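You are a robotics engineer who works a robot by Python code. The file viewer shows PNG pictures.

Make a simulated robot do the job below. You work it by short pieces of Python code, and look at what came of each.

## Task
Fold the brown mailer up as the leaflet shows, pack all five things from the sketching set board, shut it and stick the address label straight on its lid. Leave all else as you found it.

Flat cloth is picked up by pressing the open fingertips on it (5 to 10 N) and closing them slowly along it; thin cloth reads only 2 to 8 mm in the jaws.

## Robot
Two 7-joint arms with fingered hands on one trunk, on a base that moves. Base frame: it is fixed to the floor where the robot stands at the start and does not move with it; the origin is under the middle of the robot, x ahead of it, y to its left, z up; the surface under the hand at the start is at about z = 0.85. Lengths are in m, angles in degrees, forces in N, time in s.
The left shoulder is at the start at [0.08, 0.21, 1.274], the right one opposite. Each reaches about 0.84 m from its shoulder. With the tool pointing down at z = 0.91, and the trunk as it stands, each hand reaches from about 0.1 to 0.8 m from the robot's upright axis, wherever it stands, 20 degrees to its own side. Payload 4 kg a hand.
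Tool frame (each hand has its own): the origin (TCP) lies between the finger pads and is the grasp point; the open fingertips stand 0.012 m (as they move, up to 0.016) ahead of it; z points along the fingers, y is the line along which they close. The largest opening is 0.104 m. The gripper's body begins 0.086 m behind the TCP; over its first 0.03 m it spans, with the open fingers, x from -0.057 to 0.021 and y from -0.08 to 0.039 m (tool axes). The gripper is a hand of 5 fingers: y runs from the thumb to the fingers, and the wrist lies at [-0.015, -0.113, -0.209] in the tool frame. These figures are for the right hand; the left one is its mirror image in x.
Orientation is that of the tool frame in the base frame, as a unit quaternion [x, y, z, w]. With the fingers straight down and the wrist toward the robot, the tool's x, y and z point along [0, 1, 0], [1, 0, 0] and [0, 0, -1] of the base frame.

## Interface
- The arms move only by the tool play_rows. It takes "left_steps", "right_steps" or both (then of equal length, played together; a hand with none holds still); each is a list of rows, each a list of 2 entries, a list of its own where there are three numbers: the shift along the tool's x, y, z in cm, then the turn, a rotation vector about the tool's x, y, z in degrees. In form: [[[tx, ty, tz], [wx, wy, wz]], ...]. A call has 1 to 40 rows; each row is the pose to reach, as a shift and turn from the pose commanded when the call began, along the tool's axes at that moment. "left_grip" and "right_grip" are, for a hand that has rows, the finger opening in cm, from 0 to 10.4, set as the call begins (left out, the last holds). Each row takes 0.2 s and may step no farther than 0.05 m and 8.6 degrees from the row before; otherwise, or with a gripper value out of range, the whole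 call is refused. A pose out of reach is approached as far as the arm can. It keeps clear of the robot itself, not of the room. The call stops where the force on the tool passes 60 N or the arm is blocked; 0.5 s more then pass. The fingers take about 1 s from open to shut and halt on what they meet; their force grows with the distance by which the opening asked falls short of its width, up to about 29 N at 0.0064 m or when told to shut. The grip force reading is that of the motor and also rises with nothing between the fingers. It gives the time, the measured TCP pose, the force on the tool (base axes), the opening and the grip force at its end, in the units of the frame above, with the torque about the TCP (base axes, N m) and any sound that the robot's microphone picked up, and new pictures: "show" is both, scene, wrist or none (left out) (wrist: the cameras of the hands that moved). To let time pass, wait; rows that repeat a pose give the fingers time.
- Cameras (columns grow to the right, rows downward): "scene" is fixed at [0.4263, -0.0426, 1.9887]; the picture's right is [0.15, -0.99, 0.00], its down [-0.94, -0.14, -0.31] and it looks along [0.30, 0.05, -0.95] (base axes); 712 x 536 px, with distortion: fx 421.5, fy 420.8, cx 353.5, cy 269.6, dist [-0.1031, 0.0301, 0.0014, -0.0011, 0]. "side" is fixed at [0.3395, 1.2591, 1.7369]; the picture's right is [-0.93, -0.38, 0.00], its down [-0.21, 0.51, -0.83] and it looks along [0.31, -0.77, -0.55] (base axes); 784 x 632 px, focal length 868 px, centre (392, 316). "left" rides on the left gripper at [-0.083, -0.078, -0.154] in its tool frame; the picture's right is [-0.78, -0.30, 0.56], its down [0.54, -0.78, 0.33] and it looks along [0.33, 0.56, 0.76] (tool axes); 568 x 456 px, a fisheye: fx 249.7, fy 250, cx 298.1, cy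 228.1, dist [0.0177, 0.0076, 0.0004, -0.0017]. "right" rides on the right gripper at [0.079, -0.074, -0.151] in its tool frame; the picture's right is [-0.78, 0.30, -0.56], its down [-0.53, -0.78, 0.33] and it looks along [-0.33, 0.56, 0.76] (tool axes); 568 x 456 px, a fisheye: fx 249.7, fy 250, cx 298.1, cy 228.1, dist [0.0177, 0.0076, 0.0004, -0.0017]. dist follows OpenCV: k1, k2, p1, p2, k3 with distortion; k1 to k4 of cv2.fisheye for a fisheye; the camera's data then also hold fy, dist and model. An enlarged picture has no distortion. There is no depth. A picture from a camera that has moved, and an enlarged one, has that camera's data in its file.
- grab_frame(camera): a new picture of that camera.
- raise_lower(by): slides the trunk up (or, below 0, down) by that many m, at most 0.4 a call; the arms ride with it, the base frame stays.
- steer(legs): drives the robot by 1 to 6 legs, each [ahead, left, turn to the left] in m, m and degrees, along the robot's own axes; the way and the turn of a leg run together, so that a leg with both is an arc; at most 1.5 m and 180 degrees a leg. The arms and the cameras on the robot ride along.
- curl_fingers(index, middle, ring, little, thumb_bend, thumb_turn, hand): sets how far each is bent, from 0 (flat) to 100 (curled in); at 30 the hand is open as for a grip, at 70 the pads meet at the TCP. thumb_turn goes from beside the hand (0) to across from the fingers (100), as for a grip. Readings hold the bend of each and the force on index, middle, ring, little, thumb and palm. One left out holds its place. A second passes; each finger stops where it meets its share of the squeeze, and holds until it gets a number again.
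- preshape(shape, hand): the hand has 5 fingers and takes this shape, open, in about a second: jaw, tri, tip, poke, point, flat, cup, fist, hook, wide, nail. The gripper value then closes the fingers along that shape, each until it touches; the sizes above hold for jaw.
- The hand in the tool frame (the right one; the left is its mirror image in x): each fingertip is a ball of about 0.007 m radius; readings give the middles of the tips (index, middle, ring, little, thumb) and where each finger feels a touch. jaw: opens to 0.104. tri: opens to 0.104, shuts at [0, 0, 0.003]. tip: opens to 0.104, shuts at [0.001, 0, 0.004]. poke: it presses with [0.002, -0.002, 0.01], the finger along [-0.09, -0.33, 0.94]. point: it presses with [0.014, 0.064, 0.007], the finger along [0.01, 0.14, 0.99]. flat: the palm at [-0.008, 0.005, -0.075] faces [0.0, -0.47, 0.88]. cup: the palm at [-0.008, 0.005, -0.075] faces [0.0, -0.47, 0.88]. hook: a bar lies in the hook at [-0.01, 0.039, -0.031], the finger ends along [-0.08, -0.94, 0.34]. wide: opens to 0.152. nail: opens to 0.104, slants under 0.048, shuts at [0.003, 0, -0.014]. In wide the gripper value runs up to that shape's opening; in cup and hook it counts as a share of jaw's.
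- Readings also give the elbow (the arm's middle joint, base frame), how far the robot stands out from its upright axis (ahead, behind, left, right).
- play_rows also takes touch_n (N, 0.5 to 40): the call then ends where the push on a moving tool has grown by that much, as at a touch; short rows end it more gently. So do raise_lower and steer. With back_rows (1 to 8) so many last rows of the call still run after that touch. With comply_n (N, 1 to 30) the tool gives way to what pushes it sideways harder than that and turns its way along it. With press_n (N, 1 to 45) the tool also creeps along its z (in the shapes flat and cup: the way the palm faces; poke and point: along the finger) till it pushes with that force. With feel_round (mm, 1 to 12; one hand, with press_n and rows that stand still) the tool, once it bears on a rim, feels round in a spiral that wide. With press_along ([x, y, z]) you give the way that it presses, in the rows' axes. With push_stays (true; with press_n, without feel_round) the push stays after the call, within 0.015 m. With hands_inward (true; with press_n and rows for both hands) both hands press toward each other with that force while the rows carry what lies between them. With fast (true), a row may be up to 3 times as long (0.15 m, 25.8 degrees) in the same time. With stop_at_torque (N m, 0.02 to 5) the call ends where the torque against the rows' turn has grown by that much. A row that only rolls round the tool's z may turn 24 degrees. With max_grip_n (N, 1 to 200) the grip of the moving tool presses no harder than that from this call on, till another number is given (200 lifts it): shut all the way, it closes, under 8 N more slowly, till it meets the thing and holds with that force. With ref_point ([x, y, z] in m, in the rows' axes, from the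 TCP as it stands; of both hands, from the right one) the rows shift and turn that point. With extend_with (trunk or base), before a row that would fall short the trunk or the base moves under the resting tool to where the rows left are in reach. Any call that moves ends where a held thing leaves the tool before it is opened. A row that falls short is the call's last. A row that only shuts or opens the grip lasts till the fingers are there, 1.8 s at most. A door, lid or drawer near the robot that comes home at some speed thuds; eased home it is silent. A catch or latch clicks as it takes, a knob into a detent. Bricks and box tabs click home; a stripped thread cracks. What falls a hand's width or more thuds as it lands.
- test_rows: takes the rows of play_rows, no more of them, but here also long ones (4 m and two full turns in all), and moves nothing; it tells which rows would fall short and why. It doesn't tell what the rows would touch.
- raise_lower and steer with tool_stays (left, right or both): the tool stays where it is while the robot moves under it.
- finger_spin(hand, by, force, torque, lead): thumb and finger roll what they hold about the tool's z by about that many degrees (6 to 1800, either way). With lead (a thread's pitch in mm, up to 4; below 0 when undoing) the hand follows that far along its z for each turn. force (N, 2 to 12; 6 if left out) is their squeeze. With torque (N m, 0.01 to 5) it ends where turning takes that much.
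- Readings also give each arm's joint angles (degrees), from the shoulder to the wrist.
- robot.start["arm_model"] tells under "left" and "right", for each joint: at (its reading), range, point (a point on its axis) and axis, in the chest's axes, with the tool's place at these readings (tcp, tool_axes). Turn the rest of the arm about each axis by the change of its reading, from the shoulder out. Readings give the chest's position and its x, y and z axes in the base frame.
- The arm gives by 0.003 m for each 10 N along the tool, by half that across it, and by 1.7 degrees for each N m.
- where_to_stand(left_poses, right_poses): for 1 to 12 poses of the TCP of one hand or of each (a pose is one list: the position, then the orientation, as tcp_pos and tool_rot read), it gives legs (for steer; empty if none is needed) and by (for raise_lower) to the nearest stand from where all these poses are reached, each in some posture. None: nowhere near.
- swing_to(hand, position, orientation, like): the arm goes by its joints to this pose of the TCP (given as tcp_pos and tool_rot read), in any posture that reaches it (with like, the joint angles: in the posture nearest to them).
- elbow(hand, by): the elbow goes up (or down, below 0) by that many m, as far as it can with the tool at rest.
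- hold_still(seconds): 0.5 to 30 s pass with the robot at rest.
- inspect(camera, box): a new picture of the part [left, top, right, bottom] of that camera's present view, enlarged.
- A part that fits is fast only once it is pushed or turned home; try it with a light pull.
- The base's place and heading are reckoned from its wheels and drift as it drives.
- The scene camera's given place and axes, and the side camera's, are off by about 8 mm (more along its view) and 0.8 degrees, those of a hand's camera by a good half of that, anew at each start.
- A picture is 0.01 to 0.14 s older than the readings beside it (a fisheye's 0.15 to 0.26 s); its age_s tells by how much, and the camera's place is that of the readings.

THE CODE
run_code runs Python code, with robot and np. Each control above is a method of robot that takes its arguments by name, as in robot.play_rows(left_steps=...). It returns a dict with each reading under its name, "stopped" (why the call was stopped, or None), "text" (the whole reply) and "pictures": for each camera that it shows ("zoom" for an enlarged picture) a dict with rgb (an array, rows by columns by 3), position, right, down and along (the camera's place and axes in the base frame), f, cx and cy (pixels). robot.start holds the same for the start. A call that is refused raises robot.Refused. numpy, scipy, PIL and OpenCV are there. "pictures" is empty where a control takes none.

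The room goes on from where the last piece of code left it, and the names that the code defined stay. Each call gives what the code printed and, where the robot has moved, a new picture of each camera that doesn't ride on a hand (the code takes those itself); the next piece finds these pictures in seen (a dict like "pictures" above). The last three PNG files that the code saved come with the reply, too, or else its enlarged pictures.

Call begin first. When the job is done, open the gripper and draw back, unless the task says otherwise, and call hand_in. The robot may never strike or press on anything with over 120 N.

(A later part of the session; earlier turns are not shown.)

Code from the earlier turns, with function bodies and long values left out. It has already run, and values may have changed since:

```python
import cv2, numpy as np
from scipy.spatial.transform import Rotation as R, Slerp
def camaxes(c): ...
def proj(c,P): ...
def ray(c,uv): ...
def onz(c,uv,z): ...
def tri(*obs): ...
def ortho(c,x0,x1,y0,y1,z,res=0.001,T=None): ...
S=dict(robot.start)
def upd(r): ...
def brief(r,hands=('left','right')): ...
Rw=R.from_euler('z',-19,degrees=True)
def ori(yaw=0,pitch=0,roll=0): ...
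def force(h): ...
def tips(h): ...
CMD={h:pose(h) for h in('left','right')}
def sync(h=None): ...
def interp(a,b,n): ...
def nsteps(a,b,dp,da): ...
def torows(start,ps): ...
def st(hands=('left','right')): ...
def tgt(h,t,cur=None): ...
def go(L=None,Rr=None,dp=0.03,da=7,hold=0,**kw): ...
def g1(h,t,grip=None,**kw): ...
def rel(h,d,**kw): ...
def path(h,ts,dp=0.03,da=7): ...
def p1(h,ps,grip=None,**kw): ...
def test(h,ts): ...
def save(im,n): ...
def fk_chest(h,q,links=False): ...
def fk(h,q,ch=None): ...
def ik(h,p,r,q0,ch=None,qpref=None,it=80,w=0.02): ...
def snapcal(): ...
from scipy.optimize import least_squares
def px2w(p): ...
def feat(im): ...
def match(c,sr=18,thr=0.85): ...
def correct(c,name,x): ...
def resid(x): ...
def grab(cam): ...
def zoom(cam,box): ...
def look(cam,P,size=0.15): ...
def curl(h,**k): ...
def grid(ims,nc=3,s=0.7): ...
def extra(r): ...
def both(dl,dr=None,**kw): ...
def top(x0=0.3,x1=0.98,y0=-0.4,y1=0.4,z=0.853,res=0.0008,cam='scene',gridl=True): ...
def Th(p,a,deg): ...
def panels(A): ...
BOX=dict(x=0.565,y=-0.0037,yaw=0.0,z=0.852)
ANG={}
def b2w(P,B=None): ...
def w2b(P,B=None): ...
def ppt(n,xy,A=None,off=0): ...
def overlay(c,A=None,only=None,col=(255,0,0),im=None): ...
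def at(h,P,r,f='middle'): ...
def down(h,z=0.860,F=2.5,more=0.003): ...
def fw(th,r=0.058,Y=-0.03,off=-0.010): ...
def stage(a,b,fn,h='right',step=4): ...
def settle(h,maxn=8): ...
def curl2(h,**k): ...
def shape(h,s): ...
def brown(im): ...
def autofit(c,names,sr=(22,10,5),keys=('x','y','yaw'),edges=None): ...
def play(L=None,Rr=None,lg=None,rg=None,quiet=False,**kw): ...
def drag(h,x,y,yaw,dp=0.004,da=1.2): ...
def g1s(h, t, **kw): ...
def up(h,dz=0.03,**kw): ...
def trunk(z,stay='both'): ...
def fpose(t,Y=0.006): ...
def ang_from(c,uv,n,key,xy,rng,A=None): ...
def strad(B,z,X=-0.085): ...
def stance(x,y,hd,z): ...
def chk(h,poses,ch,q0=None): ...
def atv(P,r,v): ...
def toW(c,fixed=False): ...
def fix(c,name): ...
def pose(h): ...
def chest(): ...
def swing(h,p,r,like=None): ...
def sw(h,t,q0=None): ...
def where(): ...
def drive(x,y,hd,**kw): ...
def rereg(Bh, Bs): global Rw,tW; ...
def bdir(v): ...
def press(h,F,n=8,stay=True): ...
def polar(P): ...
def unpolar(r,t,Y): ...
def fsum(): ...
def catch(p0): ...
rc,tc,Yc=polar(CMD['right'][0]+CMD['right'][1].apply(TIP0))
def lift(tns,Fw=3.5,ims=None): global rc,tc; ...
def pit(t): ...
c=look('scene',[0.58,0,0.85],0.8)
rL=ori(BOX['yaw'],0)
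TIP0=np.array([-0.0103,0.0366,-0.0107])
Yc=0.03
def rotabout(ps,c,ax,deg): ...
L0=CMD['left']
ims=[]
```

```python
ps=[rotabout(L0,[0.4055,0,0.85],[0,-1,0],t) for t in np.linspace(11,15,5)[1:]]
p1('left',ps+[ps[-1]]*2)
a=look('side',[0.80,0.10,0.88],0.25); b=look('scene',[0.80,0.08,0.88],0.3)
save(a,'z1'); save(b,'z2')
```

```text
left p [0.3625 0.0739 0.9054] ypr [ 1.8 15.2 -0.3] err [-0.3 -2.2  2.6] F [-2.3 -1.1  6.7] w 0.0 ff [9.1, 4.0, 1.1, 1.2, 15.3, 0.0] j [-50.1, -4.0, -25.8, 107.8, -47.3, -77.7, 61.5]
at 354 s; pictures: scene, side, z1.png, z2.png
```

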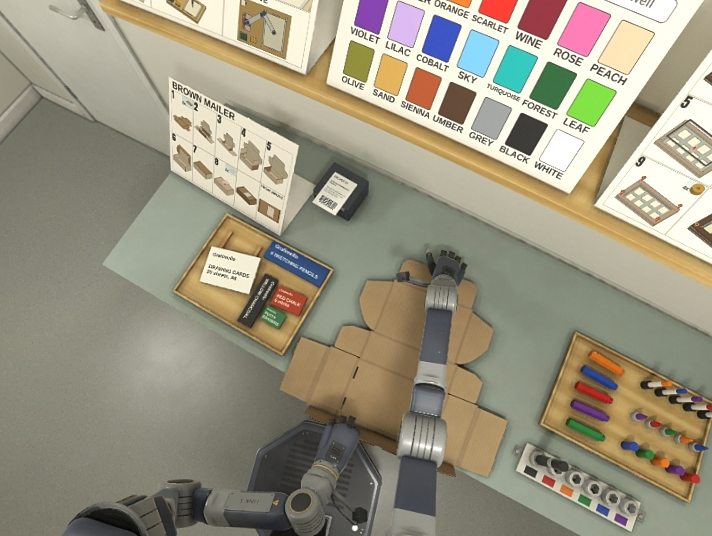

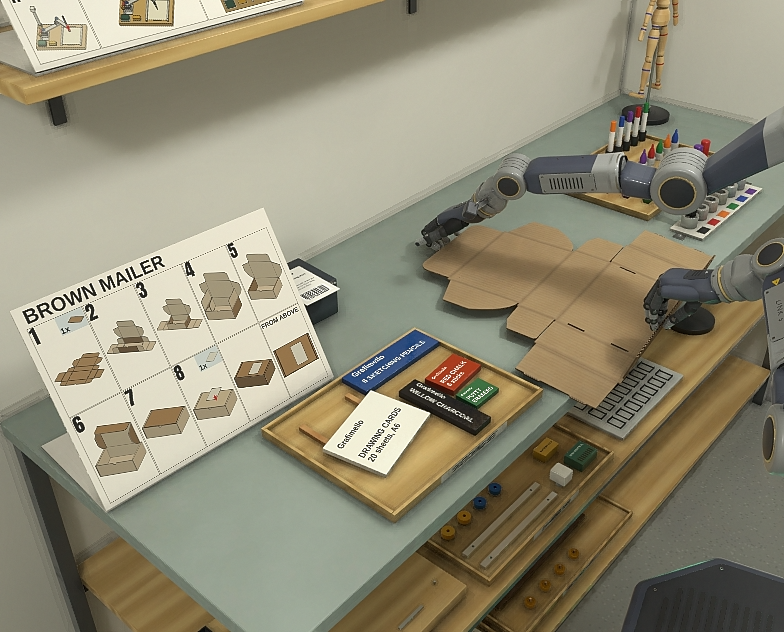

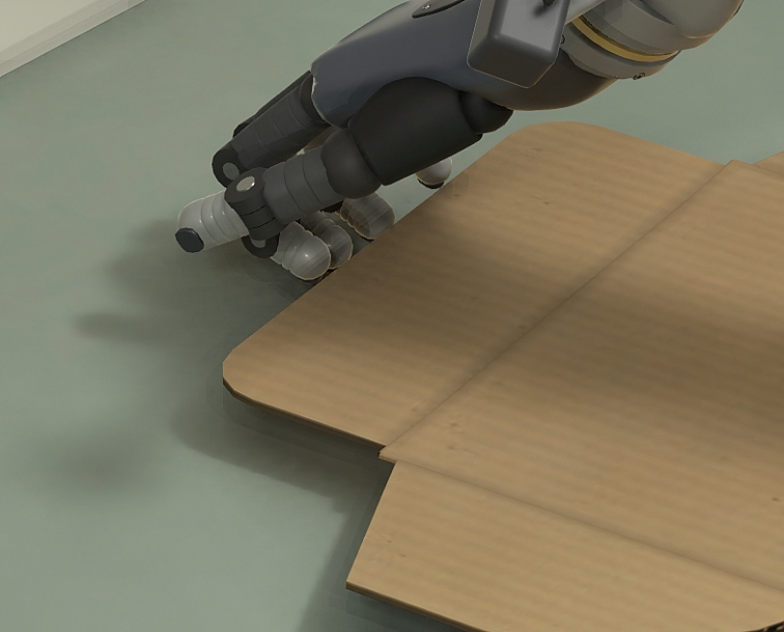

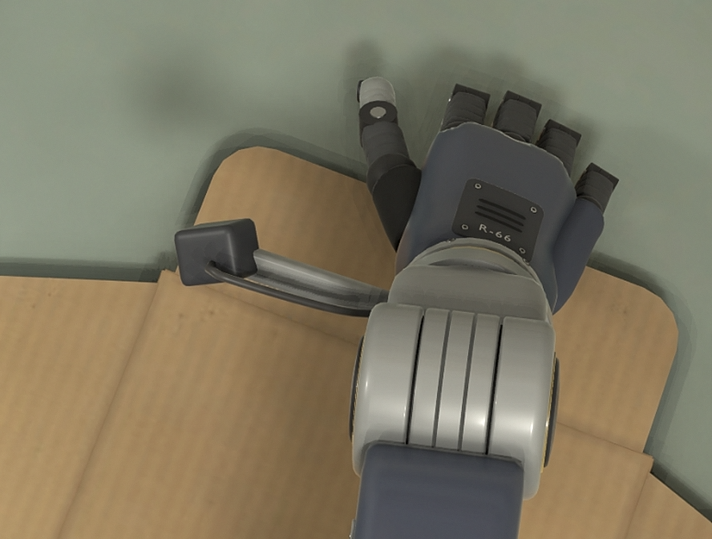

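```python
print(tri((a,(379,455)),(b,(161,270))))
curl('right',little=0)
rel('left',[-0.001,0,-0.003],dp=0.001,hold=3)
a=look('side',[0.80,0.10,0.88],0.25); b=look('scene',[0.80,0.08,0.88],0.3)
save(a,'z1'); save(b,'z2'); print(tips('right'))
```

```text
(array([0.7622, 0.1569, 0.8704]), [np.float64(0.0001547177100444997), np.float64(0.00015471771004443958)])
  left p [0.3636 0.0747 0.9023] ypr [ 1.8 15.2 -0.3] err [ 1.8 -1.4  2.5] F [-1.5 -1.2  7.3] w 0.0 ff [9.6, 4.0, 1.5, 0.4, 14.5, 0.1] j [-50.1, -4.3, -25.9, 107.5, -47.7, -77.4, 62.1]
[[0.8629 0.0664 0.8678]
 [0.8669 0.0486 0.8618]
 [0.8623 0.0309 0.8667]
 [0.9051 0.0079 0.8844]
 [0.874  0.1093 0.8937]]
at 357 s; pictures: scene, side, z1.png, z2.png
```

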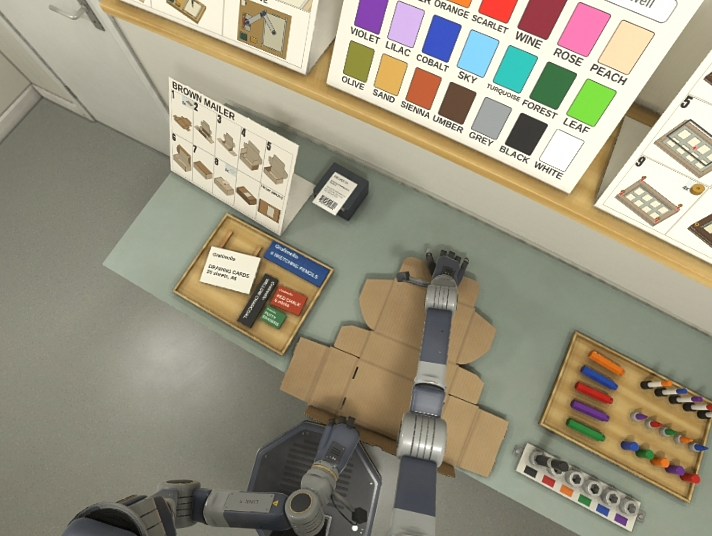

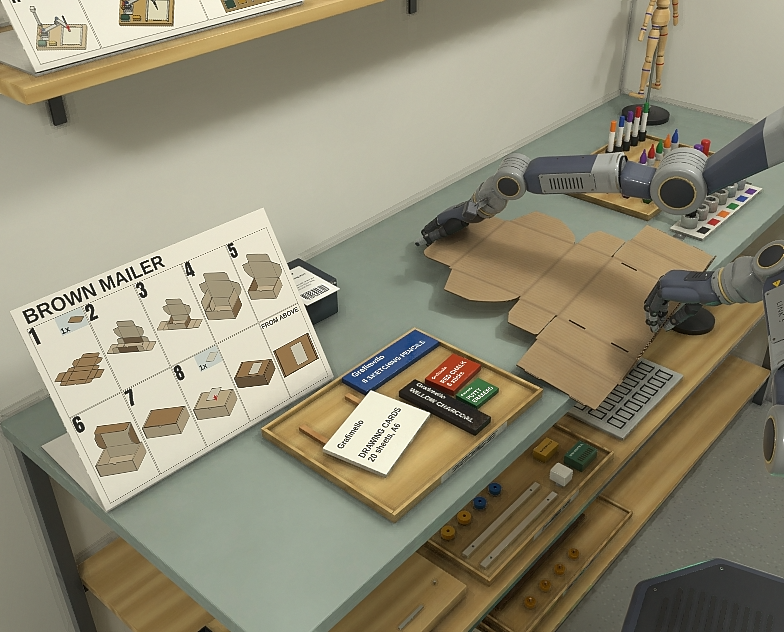

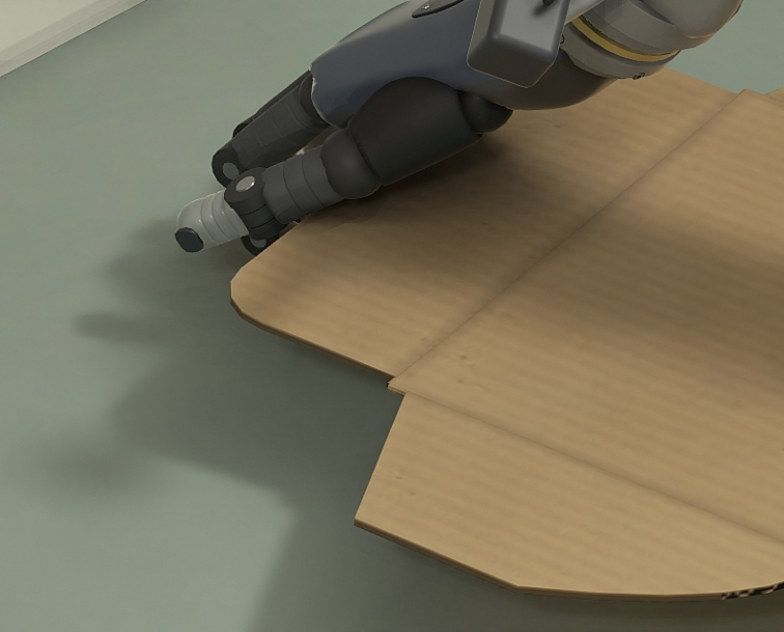

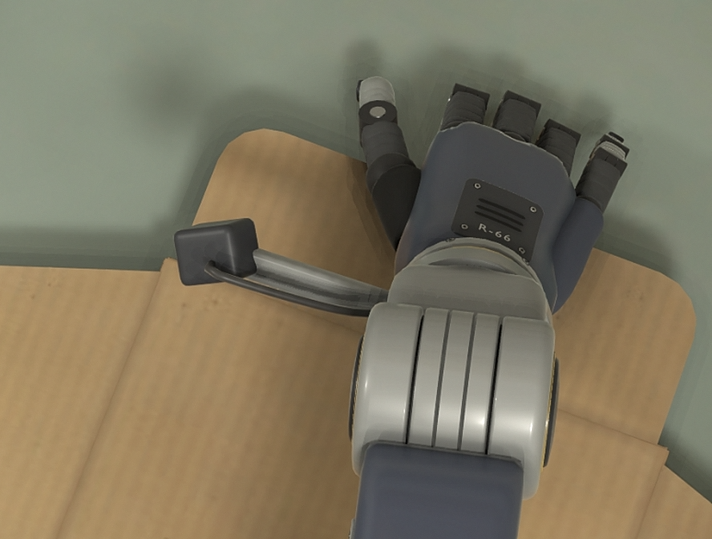

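```python
print(tri((a,(387,386)),(b,(163,258))))
g1('right',atv([0.840,0.06,0.866],ori(8,2),TIP0),dp=0.006)
L1=CMD['left']
ps=path('left',[(L1[0]+[0.001,0,0.003],L1[1])],dp=0.001)+[rotabout(L0,[0.4055,0,0.85],[0,-1,0],t) for t in np.linspace(15,0,8)[1:]]
p1('left',ps)
g1('left',CMD['left'],grip=4,hold=4,quiet=True)
up('left',0.07)
st()
BOX.update(x=0.464,y=0.012,yaw=7)
c=look('scene',[0.58,0,0.85],0.8); autofit(c,['iR','iL','sR','sL'],sr=(25,12,5))
save(overlay(c),'z2'); save(look('side',[0.80,0.10,0.88],0.25),'z1')
```

```text
(array([0.7597, 0.1572, 0.8961]), [np.float64(3.1395296773153077e-05), np.float64(3.139529677312497e-05)])
  right p [0.8018 0.0663 0.852 ] ypr [8.  1.9 0.1] err [-0.9  1.1 -2. ] F [ 0.5 -0.3  0.3] w 0.0363 ff [0.1, 0.0, 0.1, 0.0, 0.3, 0.0] j [1.6, 48.9, -5.7, 35.0, -3.1, -45.4, 12.0]
  left p [0.3784 0.0748 0.912 ] ypr [ 1.8 -0.3  0.2] err [ 0.4 -1.3  0. ] F [-0.6 -0.7  0.3] w 0.0 ff [8.4, 3.7, 0.8, 0.8, 14.1, 0.0] j [-45.6, 7.6, -21.3, 106.7, -26.5, -90.3, 48.4]
  left p [0.3768 0.0748 0.9806] ypr [ 1.8 -0.1 -0.2] err [-1.2 -1.3 -1.4] F [ 0.3  0.2 -0.2] w 0.0421 ff [0.0, 0.1, 0.1, 0.1, 0.0, 0.1] j [-46.9, 16.6, -21.3, 113.0, -24.7, -104.6, 44.0]
  right p [0.8032 0.0649 0.8519] ypr [8.  1.8 0.2] err [ 0.5 -0.2 -2.1] F [0.2 0.4 0. ] w 0.036 ff [0.4, 0.1, 0.0, 0.1, 0.1, 0.0] j [1.7, 48.9, -5.7, 35.2, -3.1, -45.6, 12.0]
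fit {'x': 0.4667, 'y': 0.0108, 'yaw': 6.1948, 'z': 0.852} n 114 / 148 med 0.7724029985236545
at 365 s; pictures: scene, side, z2.png, z1.png
```

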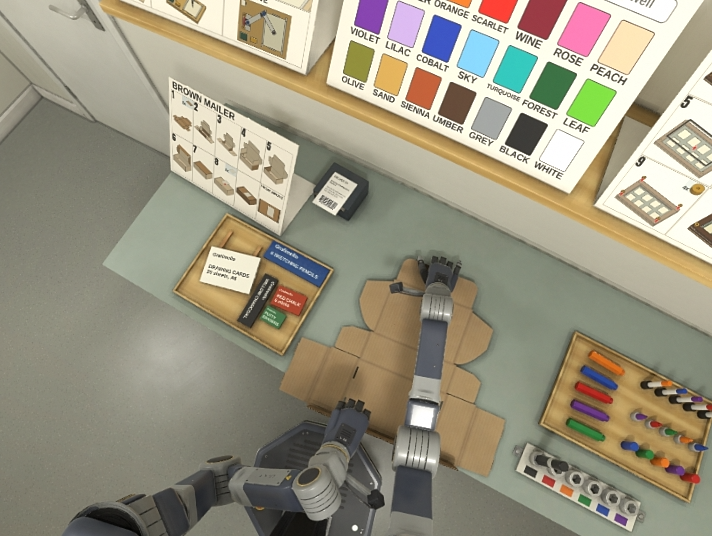

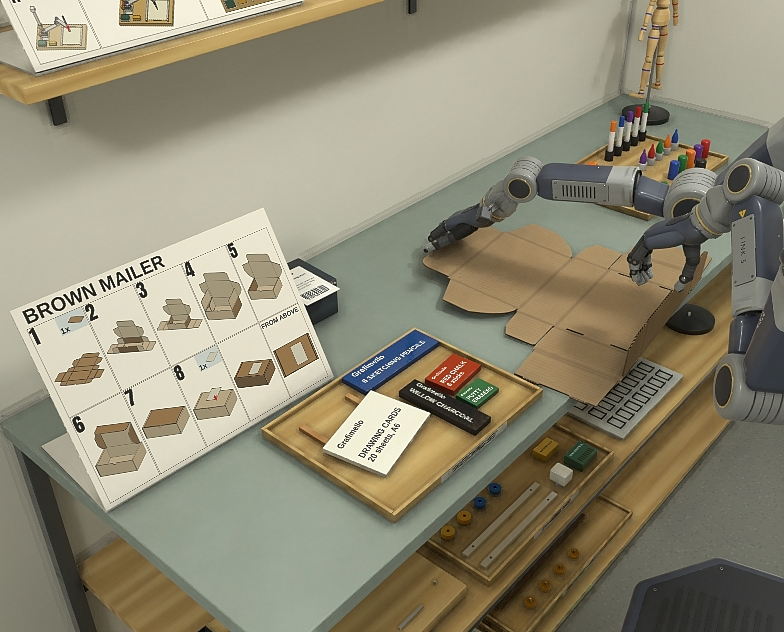

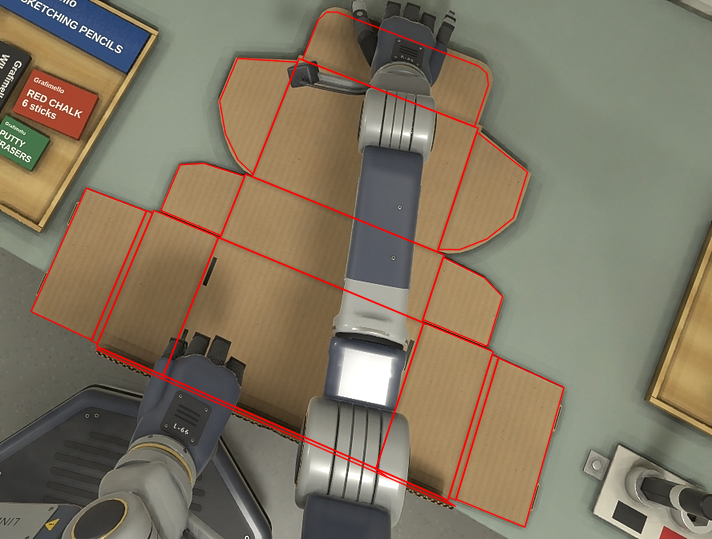

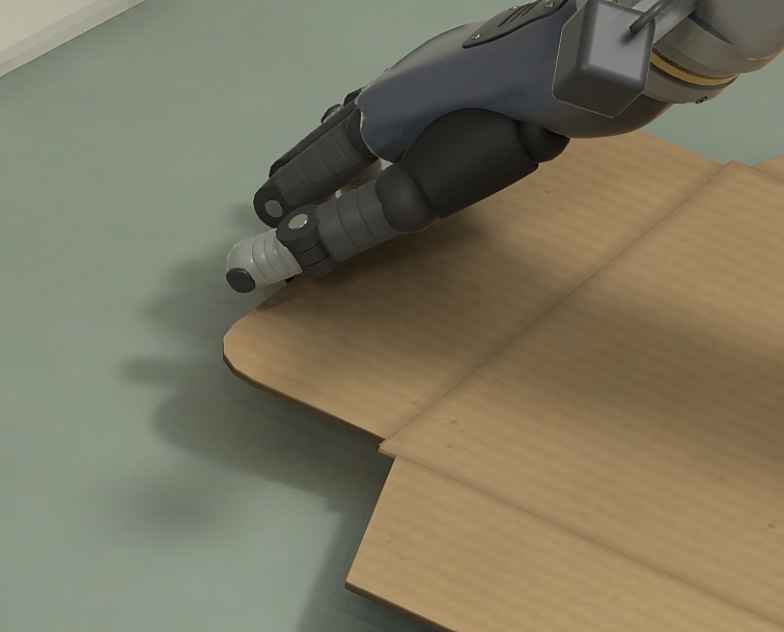

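```python
curl2('right',thumb_bend=0,thumb_turn=0)
rL=ori(-90+BOX['yaw'],5)
g1('left',([0.45,0.19,0.98],rL),quiet=True)
shape('left','flat')
curl2('left',index=8,middle=3,ring=7,little=10)
g1('left',at('left',b2w([0.003,0.055,0.10]),rL),quiet=True)
print(w2b(tips('left')))
down('left',F=3,more=0)
press('left',8)
print(w2b(tips('right')),polar(tips('right')[1]))
```

```text
right [59.0, 53.0, 58.0, 1.0, 3.0, 0.0] [[0.0076, 0.0339, -0.0167], [-0.0104, 0.0365, -0.0107], [-0.0277, 0.0309, -0.0158], [-0.0549, 0.0749, -0.0363], [0.1066, -0.0456, -0.0896]]
left [0.0, 0.0, 0.0, 1.0, 70.0, 0.0] [[-0.012, 0.0959, -0.0247], [0.0106, 0.107, -0.0189], [0.0325, 0.0973, -0.0238], [0.0547, 0.0743, -0.0362], [-0.0412, 0.0558, -0.0471]]
left [8.0, 3.0, 7.0, 7.0, 74.0, 6.0] [[-0.0109, 0.0876, -0.0148], [0.0117, 0.102, -0.0157], [0.0312, 0.0903, -0.0154], [0.0515, 0.0712, -0.0304], [-0.0412, 0.0558, -0.0471]]
[[-0.0203  0.0686  0.0996]
 [ 0.0024  0.0544  0.1018]
 [ 0.0218  0.0661  0.1004]
 [ 0.0421  0.0864  0.1137]
 [-0.0507  0.103   0.1291]]
  >> stopped in row 6 (left hand): the force on the tool changed by as much as was asked; the commanded pose now lies on the row's line, as far along as the tool got
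  left p [0.4413 0.163  0.8342] ypr [-83.9   5.3   0. ] err [0. 0. 0.] F [-0.2  0.5  1.6] w 0.0398 ff [2.0, 0.0, 0.0, 0.0, 0.1, 0.0] j [-12.9, 15.6, -4.3, 79.5, 42.8, -88.1, -80.5]
[[0.4396 0.0765 0.857 ]
 [0.4636 0.0648 0.8593]
 [0.4815 0.0793 0.8583]
 [0.4997 0.1008 0.8711]
 [0.4057 0.1077 0.8862]]
  left p [0.4419 0.1626 0.8308] ypr [-83.8   6.5   0.4] err [0. 0. 0.] F [-1.   0.4  8. ] w 0.0389 ff [0.8, 3.5, 3.5, 0.1, 0.0, 0.1] j [-12.6, 15.5, -4.0, 78.2, 44.1, -87.0, -82.3]
[[ 0.3727  0.0271  0.0192]
 [ 0.3761  0.0092  0.0132]
 [ 0.3708 -0.0083  0.0181]
 [ 0.415  -0.0342  0.0398]
 [ 0.2887  0.1228  0.0908]] (np.float64(0.2963556092855875), np.float64(2.5516102921064934), np.float64(0.009215428291651551))
at 383 s; pictures: scene, side
```

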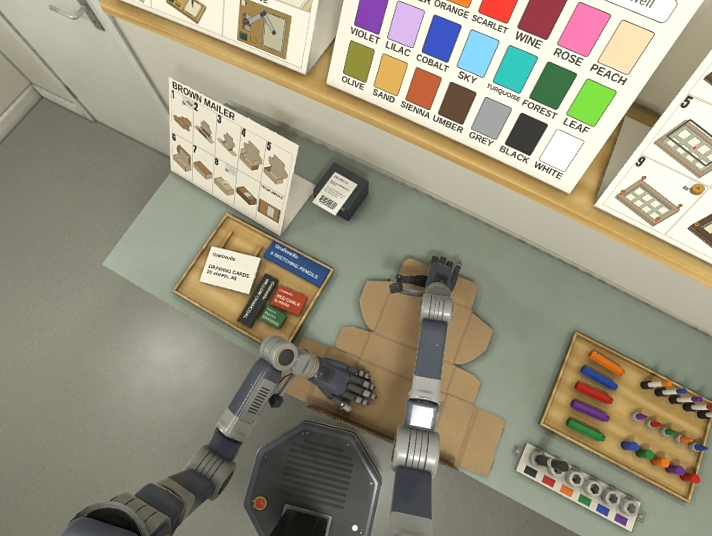

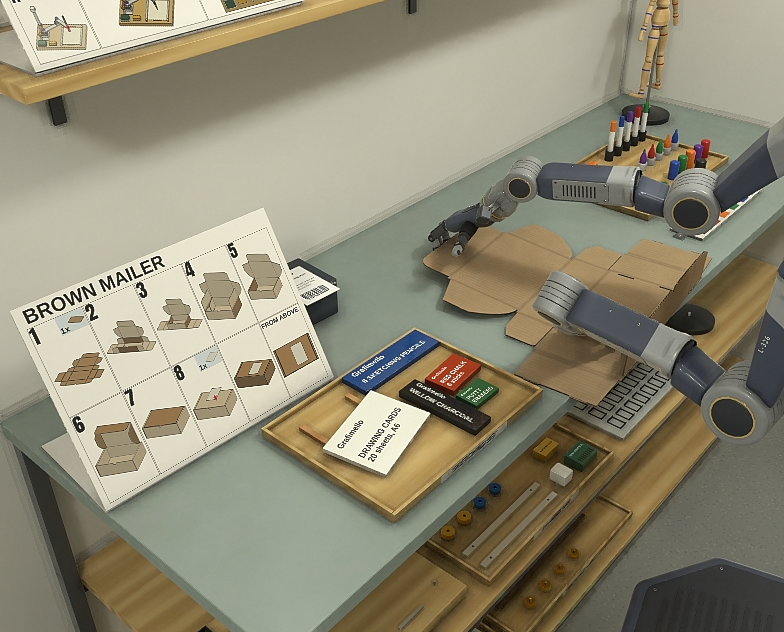

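```python
def hookp(t):
    r=np.interp(t,[3,25,50,70],[0.296,0.292,0.287,0.282]); Y=np.interp(t,[3,15],[0.009,0.045])
    return atv(unpolar(r,t,Y),ori(BOX['yaw']+2,np.interp(t,[3,25,50,75,100],[2,0,5,15,22])),TIP0)
ims=[]
for a,b in((2.6,15),(15,30),(30,40),(40,52)):
    stage(a,b,hookp,step=2); ims.append(look('side',[0.68,0.05,0.98],0.6))
st()
save(grid(ims,2),'z1')
```

```text
15 F [-0.6 -0.6 -1.1] ff [0.8, 0.0, 0.0, 0.1, 0.0, 0.0] other [-1.  -0.2  9.5] err [ 0.5 -0.  -0.4]
30 F [-0.  -0.2 -1. ] ff [0.7, 0.0, 0.3, 0.0, 0.0, 0.0] other [-0.7 -2.3  8.9] err [ 1.  -0.5 -1.9]
40 F [ 0.7  0.5 -0.7] ff [0.7, 0.1, 0.4, 0.0, 0.0, 0.1] other [-0.8 -2.7  8.4] err [ 0.7  0.8 -1.4]
52 F [ 1.3 -0.3 -1.8] ff [0.5, 0.0, 0.5, 0.0, 0.1, 0.0] other [ 0.8 -1.5  8.1] err [-0.  -0.7  0.6]
  left p [0.441  0.1632 0.8305] ypr [-84.    6.4   0.5] err [-0.9  0.5 -0.3] F [ 0.8 -1.5  8.1] w 0.0395 ff [2.6, 1.9, 3.9, 0.0, 0.0, 0.0] j [-12.6, 15.5, -4.0, 78.2, 44.1, -87.0, -82.4]
  right p [0.6803 0.0877 1.064 ] ypr [ 8.1  5.5 -0. ] err [-0.  -0.7  0.6] F [ 1.3 -0.3 -1.8] w 0.1313 ff [0.5, 0.0, 0.5, 0.0, 0.1, 0.0] j [-3.3, 41.8, -7.2, 90.7, -6.9, -91.2, 14.6]
at 392 s; pictures: scene, side, z1.png
```

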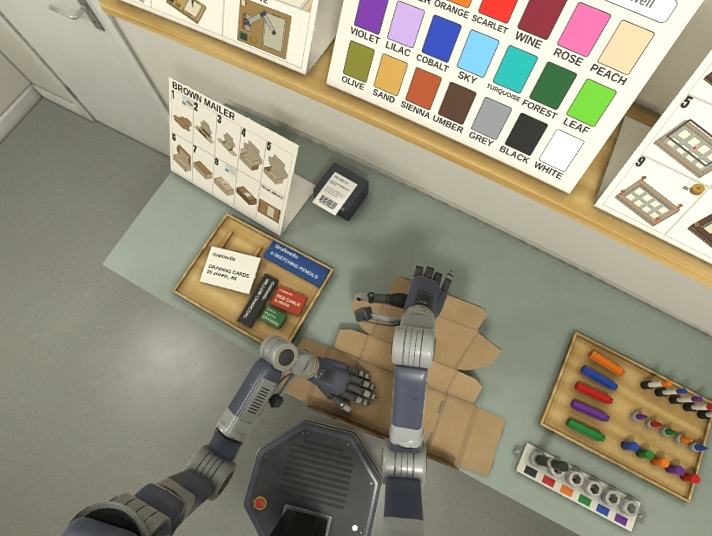

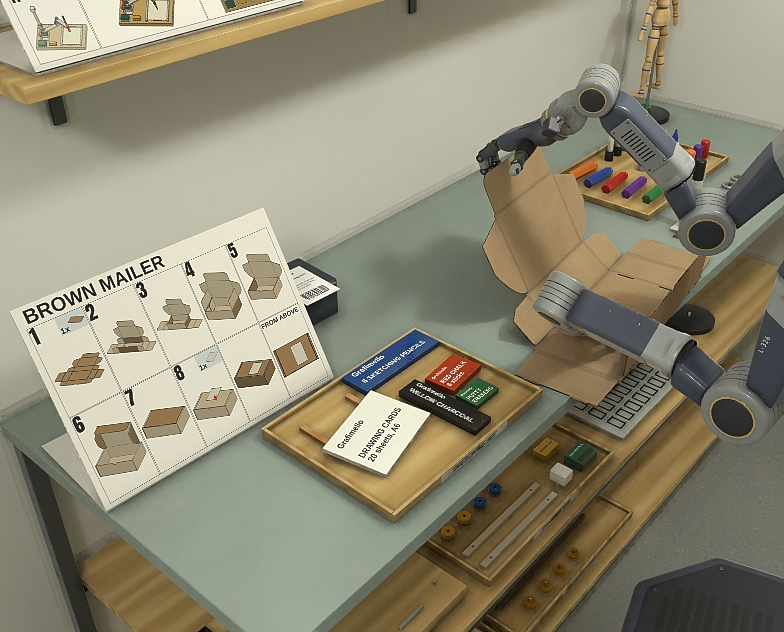

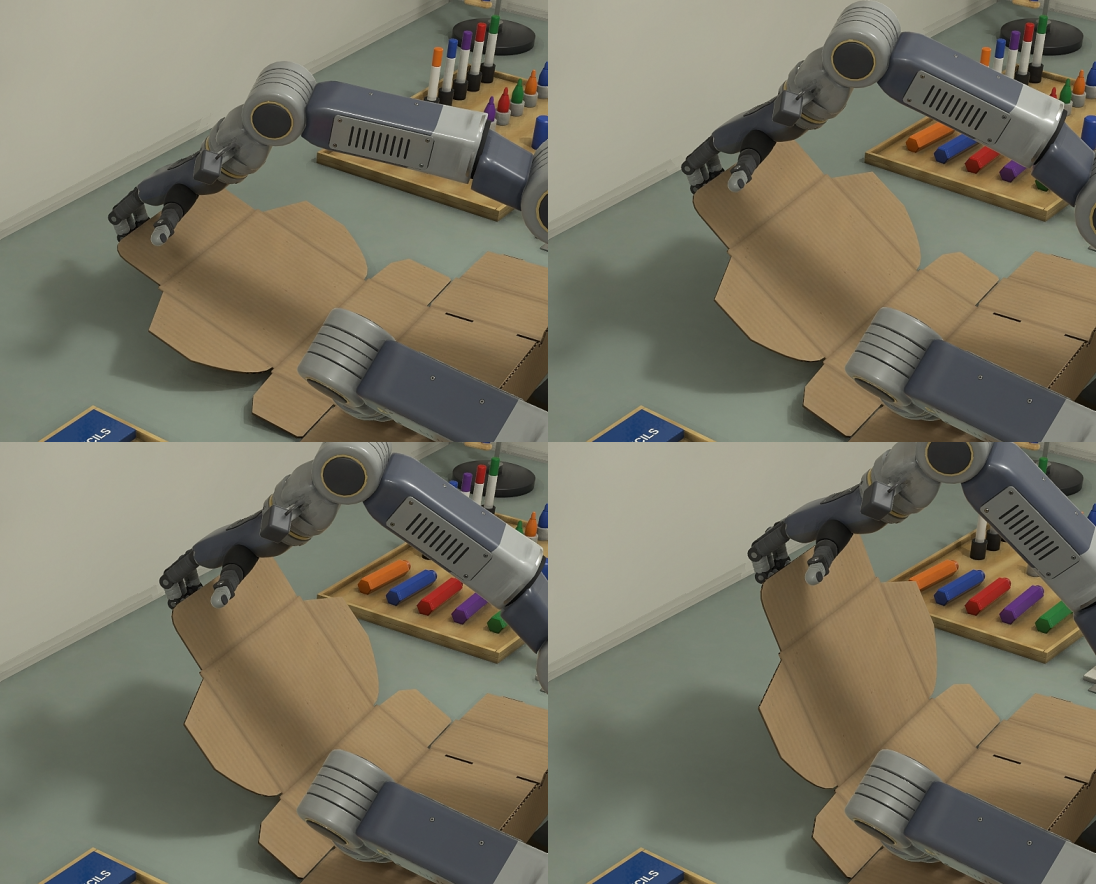

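```python
keepR=CMD['right']
trunk(1.42); CMD['right']=keepR if np.linalg.norm(pose('right')[0]-keepR[0])<0.003 else CMD['right']
st()
press('left',8)
def fitang(picks,keys,A0=None,box=()):
    A=dict(ANG if A0 is None else A0); B0=dict(BOX); sca={'x':0.002,'y':0.002,'yaw':1}
    def f(v):
        A.update(zip(keys,v)); BOX.update({k:B0[k]+v[len(keys)+i]*sca[k] for i,k in enumerate(box)})
        return np.concatenate([proj(c,ppt(n,xy,A))-np.array(uv) for c,n,xy,uv in picks])
    so=least_squares(f,[A.get(k,0)+0.1 for k in keys]+[0.01]*len(box)); f(so.x); ANG.update({k:round(float(A[k]),1) for k in keys})
    print({k:ANG[k] for k in keys},{k:round(BOX[k],4) for k in box},'res',np.round(so.fun,1))
ims=[]
for a,b in((52,70),(70,85)):
    stage(a,b,hookp,step=2)
st(); print(Rw.inv().apply(S['right_elbow']))
cs=look('side',[0.58,0.05,1.0],0.55); ANG.update(b=70,l=20,t=6); save(overlay(cs),'z1')
```

```text
chest [0.0828, 0.0575, 1.4191]
  left p [0.441  0.1633 0.8304] ypr [-84.    6.6   0.4] err [0. 0. 0.] F [-1.4 -1.2  9.1] w 0.0397 ff [2.4, 2.2, 4.8, 0.1, 0.0, 0.1] j [-13.5, 18.5, -3.6, 47.8, 48.9, -67.7, -102.4]
  right p [0.6802 0.0881 1.0637] ypr [ 8.1  5.4 -0.1] err [-0.2 -0.3  0.3] F [2.  0.1 0.5] w 0.1313 ff [0.4, 0.1, 0.5, 0.0, 0.1, 0.0] j [-2.2, 26.9, -8.8, 82.7, -9.1, -68.7, 18.6]
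  left p [0.4418 0.1634 0.8326] ypr [-84.    6.3   0.4] err [0. 0. 0.] F [-0.6 -1.3  7. ] w 0.0394 ff [1.7, 2.1, 3.8, 0.0, 0.0, 0.1] j [-13.6, 18.4, -3.7, 48.4, 48.4, -67.8, -101.7]
70 F [-0.4  0.9  0.2] ff [0.4, 0.0, 0.4, 0.0, 0.0, 0.0] other [-1.1 -1.1  8.2] err [ 2.6  0.2 -2.2]
85 F [ 0.8  0.3 -0.6] ff [0.4, 0.0, 0.5, 0.0, 0.0, 0.0] other [-0.4  0.4  8.7] err [ 0.9 -0.7 -0.5]
  left p [0.4417 0.1639 0.8321] ypr [-83.9   6.4   0.6] err [-0.1  0.5 -0.5] F [-0.4  0.4  8.7] w 0.0397 ff [2.5, 0.0, 5.3, 0.1, 0.0, 0.0] j [-13.5, 18.5, -3.6, 48.0, 48.5, -67.7, -101.9]
  right p [0.534  0.0719 1.1111] ypr [ 8.2 17.4  0.1] err [ 0.9 -0.7 -0.5] F [ 0.8  0.3 -0.6] w 0.1313 ff [0.4, 0.0, 0.5, 0.0, 0.0, 0.0] j [-7.6, -3.0, -14.1, 120.4, -25.0, -68.4, 26.6]
[ 0.1591 -0.1206  1.1219]
at 403 s; pictures: scene, side, z1.png
```

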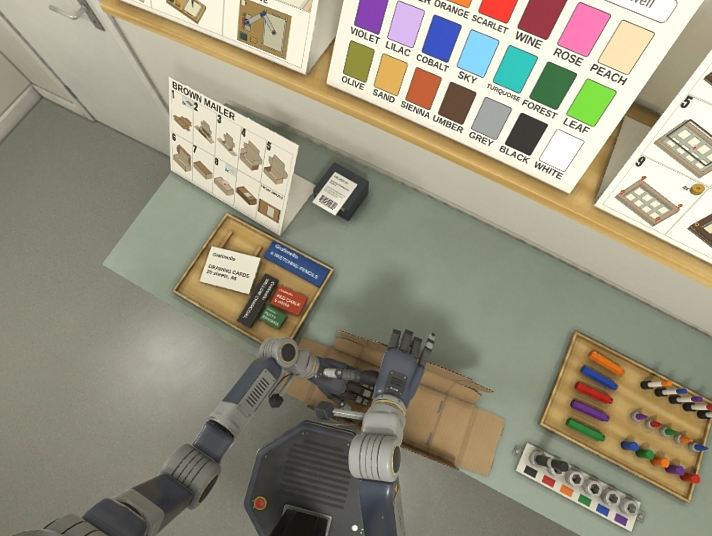

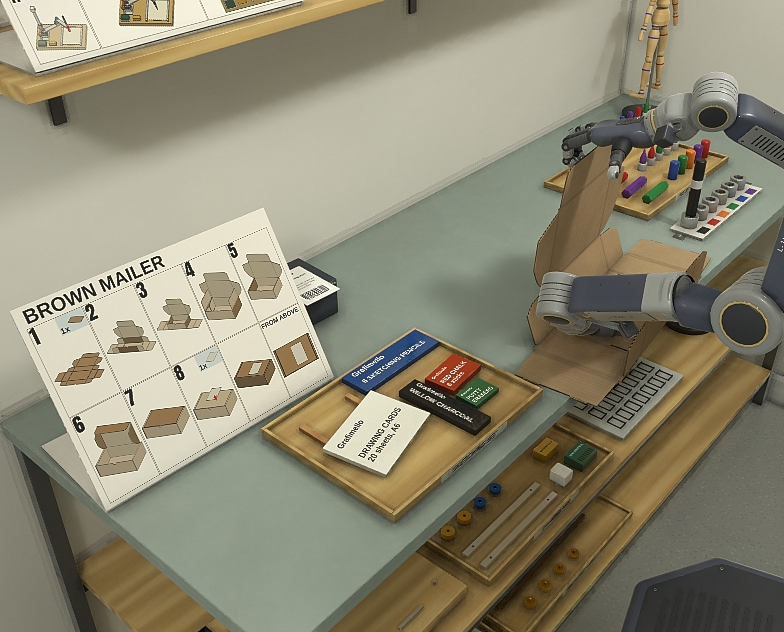

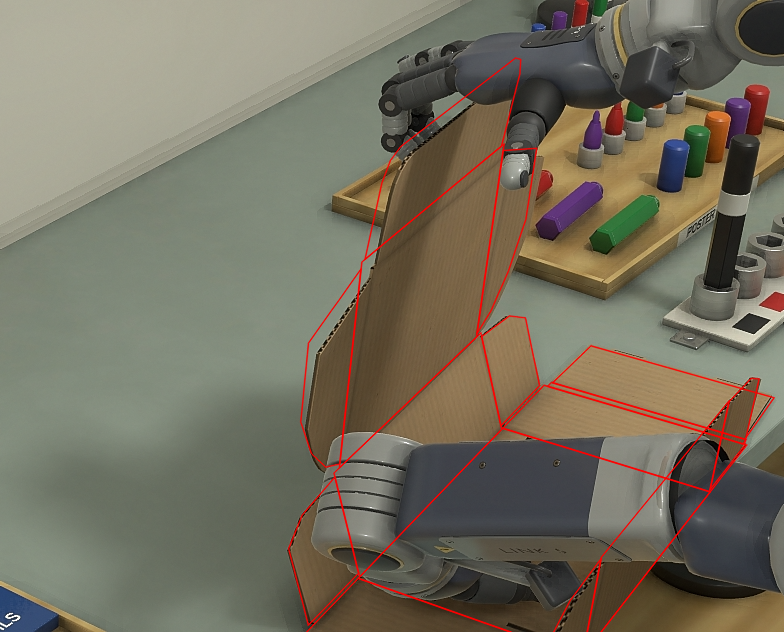

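```python
stage(85,97,hookp,step=2)
for a,b in((97,70),(70,55),(55,45)):
    stage(a,b,hookp,step=3)
cs=look('side',[0.62,0.05,0.98],0.55); ANG.update(b=52,l=2,t=0); save(overlay(cs),'z1'); print(polar(tips('right')[0]))
```

```text
97 F [1.1 0.6 0.5] ff [0.3, 0.1, 0.5, 0.1, 0.0, 0.0] other [-0.7 -0.9  7.4] err [1.2 0.3 1.1]
70 F [-0.5  0.  -0.5] ff [0.2, 0.0, 0.1, 0.1, 0.0, 0.1] other [-0.5 -0.6  7.6] err [-0.  -1.5 -0.8]
55 F [ 0.5 -1.  -0.3] ff [0.2, 0.1, 0.1, 0.1, 0.1, 0.0] other [ 0.2 -0.6  6.8] err [ 1.6  0.1 -2.9]
45 F [-0.2 -0.4 -0.3] ff [0.1, 0.0, 0.0, 0.1, 0.1, 0.0] other [-0.7 -0.4  7.5] err [ 1.2 -0.6 -1.9]
(np.float64(0.28893156203730863), np.float64(45.90718857088649), np.float64(0.06228400986115508))
at 410 s; pictures: scene, side, z1.png
```

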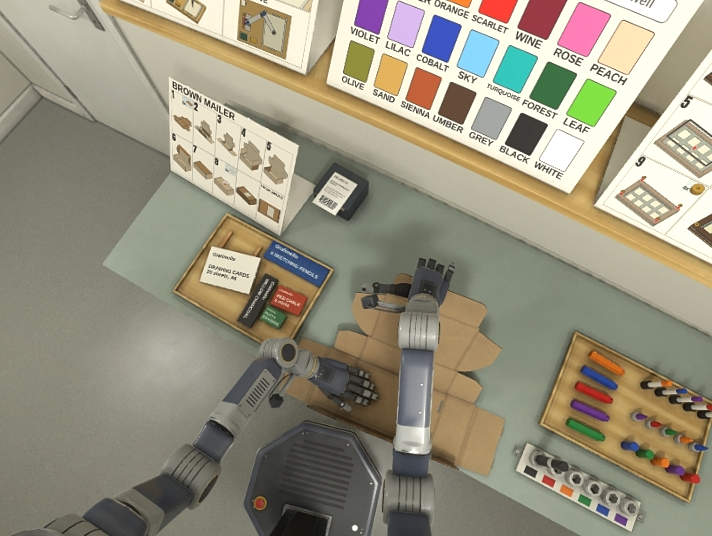

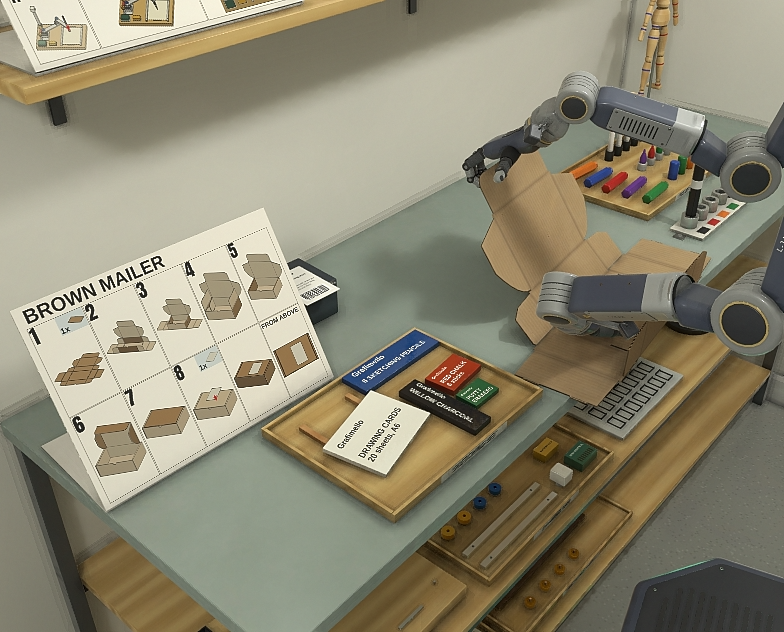

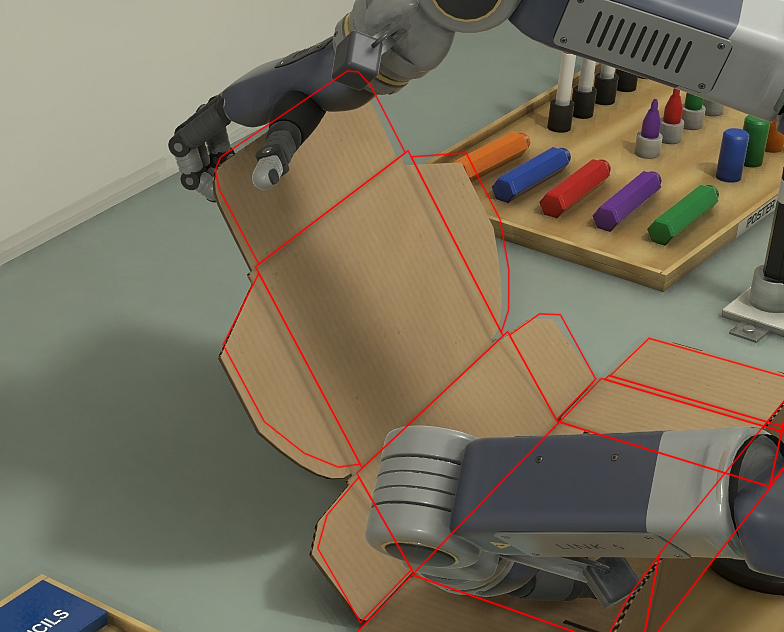

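```python
up('left',0.02,hold=2)
rL=ori(-90+BOX['yaw'],8)
g1('left',at('left',b2w([-0.008,0.098,0.02]),rL),quiet=True)
curl2('left',index=7,middle=4,ring=6,little=5)
print(w2b(tips('left')))
down('left',F=3,more=0)
press('left',8)
def hookp(t):
    r=np.interp(t,[25,50,70,110,150],[0.292,0.287,0.282,0.280,0.280]); Y=np.interp(t,[45,75],[0.045,0.06])
    return atv(unpolar(r,t,Y),ori(BOX['yaw']+2+np.interp(t,[95,145],[0,35]),np.interp(t,[25,50,75,100,145],[0,5,15,22,25])),TIP0)
stage(45,75,hookp,step=3)
keep=dict(CMD)
drive(-0.01,0.03,0,tool_stays='both')
st()
```

```text
!! resync left [-1.6  0.1 -5.2] 1.4
left [4.0, 4.0, 6.0, 1.0, 70.0, 0.0] [[-0.0115, 0.0916, -0.019], [0.0114, 0.1013, -0.014], [0.0306, 0.0913, -0.017], [0.0535, 0.0751, -0.0345], [-0.0401, 0.0573, -0.047]]
[[-0.0303  0.1139  0.0145]
 [-0.0074  0.1036  0.0109]
 [ 0.0118  0.1139  0.0125]
 [ 0.0347  0.1324  0.0276]
 [-0.0589  0.1517  0.0374]]
  >> stopped in row 6 (left hand): the force on the tool changed by as much as was asked; the commanded pose now lies on the row's line, as far along as the tool got
  left p [0.4274 0.2092 0.829 ] ypr [-83.9   8.3   0.1] err [0. 0. 0.] F [-0.2  1.1  2.6] w 0.0397 ff [0.0, 1.0, 0.6, 0.0, 0.0, 0.0] j [-6.4, 16.3, -1.1, 49.2, 48.2, -73.9, -109.1]
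[[0.4257 0.1207 0.8607]
 [0.4495 0.1111 0.8594]
 [0.4671 0.1251 0.8591]
 [0.4878 0.146  0.8741]
 [0.3927 0.1553 0.8837]]
  left p [0.427  0.2068 0.8259] ypr [-83.8   9.2   0.1] err [0. 0. 0.] F [-0.6 -1.5  8.7] w 0.0392 ff [4.3, 4.0, 0.0, 0.0, 0.1, 0.1] j [-6.2, 17.0, -0.9, 47.3, 49.2, -73.7, -110.4]
75 F [ 0.7 -0.2  0. ] ff [0.3, 0.0, 0.2, 0.0, 0.0, 0.0] other [-0.3  1.7  6.6] err [ 0.8 -0.7 -2.5]
at [-0.009  0.03   0.016  1.42 ]
  left p [0.4281 0.2097 0.8212] ypr [-83.7   9.1  -0. ] err [0. 0. 0.] F [0.3 0.3 4.3] w 0.041 ff [0.2, 4.7, 0.0, 0.0, 0.0, 0.0] j [16.3, 23.3, 3.3, 38.4, 44.4, -78.6, -119.0]
  right p [0.5785 0.0927 1.1039] ypr [ 8.3 14.8  0.2] err [0. 0. 0.] F [-0.4  0.6 -0.1] w 0.1313 ff [0.3, 0.0, 0.2, 0.0, 0.1, 0.0] j [-22.3, 33.6, -17.6, 77.2, -17.3, -64.7, 33.7]
at 427 s; pictures: scene, side
```

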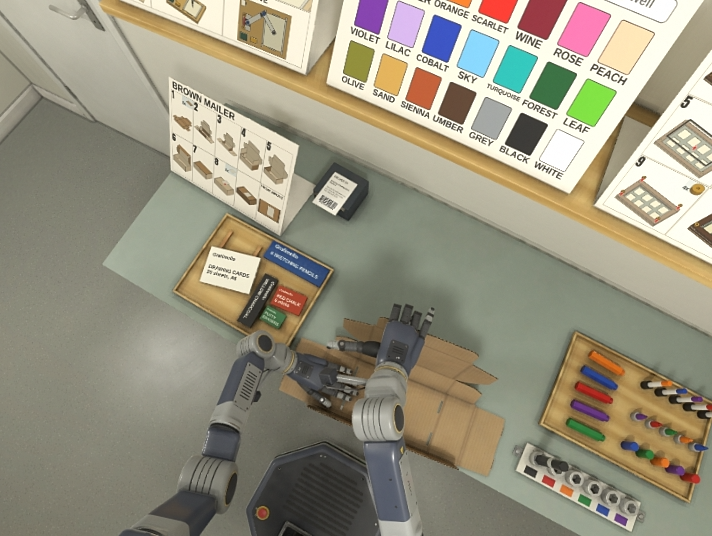

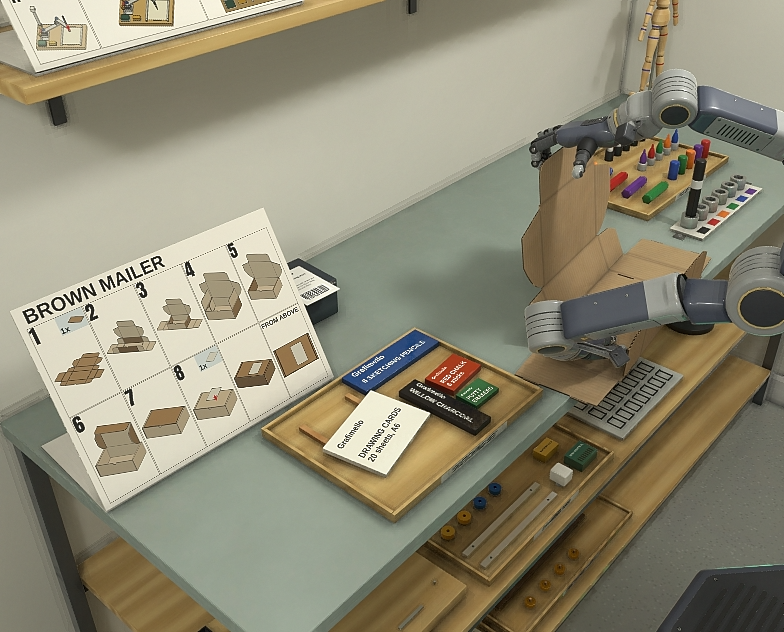

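```python
press('left',8)
def hookp(t):
    r=np.interp(t,[25,50,70,110,150],[0.292,0.287,0.282,0.278,0.276]); Y=np.interp(t,[45,75],[0.045,0.06])
    return atv(unpolar(r,t,Y),ori(BOX['yaw']+2+np.interp(t,[95,145],[0,35]),np.interp(t,[25,50,75,100,145],[0,5,15,20,12])),TIP0)
test('right',[hookp(t) for t in range(80,153,6)])
stage(75,105,hookp,step=3)
stage(105,125,hookp,step=2.5)
st()
cs=look('side',[0.48,0.05,0.98],0.55); ANG.update(b=108,l=24,t=7); save(overlay(cs),'z1')
```

```text
left p [0.4277 0.21   0.8181] ypr [-83.7   9.6   0.1] err [0. 0. 0.] F [-0.7  0.6  7.1] w 0.0412 ff [1.3, 5.9, 0.0, 0.1, 0.0, 0.0] j [16.4, 23.7, 3.5, 37.1, 44.7, -78.3, -119.9]
every row is in reach
right fingertips at the last pose, as now bent (base frame): [[0.287, -0.033, 0.984], [0.299, -0.048, 0.98], [0.3, -0.067, 0.984], [0.347, -0.076, 1.013], [0.162, 0.019, 1.04]]
105 F [ 0.8  0.3 -0.3] ff [0.8, 0.0, 0.0, 0.0, 0.0, 0.1] other [0.6 1.  6.7] err [ 1.  -0.1 -2.1]
125 F [ 0.9 -0.1  0.2] ff [0.6, 0.0, 0.1, 0.0, 0.0, 0.0] other [-0.2  2.6  7.1] err [ 1.2 -0.8 -0.9]
  left p [0.4267 0.21   0.8177] ypr [-83.6   9.4   0.2] err [-1.  -0.  -0.4] F [-0.2  2.6  7.1] w 0.0421 ff [0.2, 6.7, 0.1, 0.0, 0.0, 0.0] j [16.6, 24.0, 3.6, 36.2, 44.7, -77.9, -120.3]
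  right p [0.3496 0.0544 1.0581] ypr [29.2 15.2 -0.1] err [ 1.2 -0.8 -0.9] F [ 0.9 -0.1  0.2] w 0.1314 ff [0.6, 0.0, 0.1, 0.0, 0.0, 0.0] j [-22.2, -13.2, -18.8, 117.6, -14.7, -53.4, 12.4]
at 435 s; pictures: scene, side, z1.png
```

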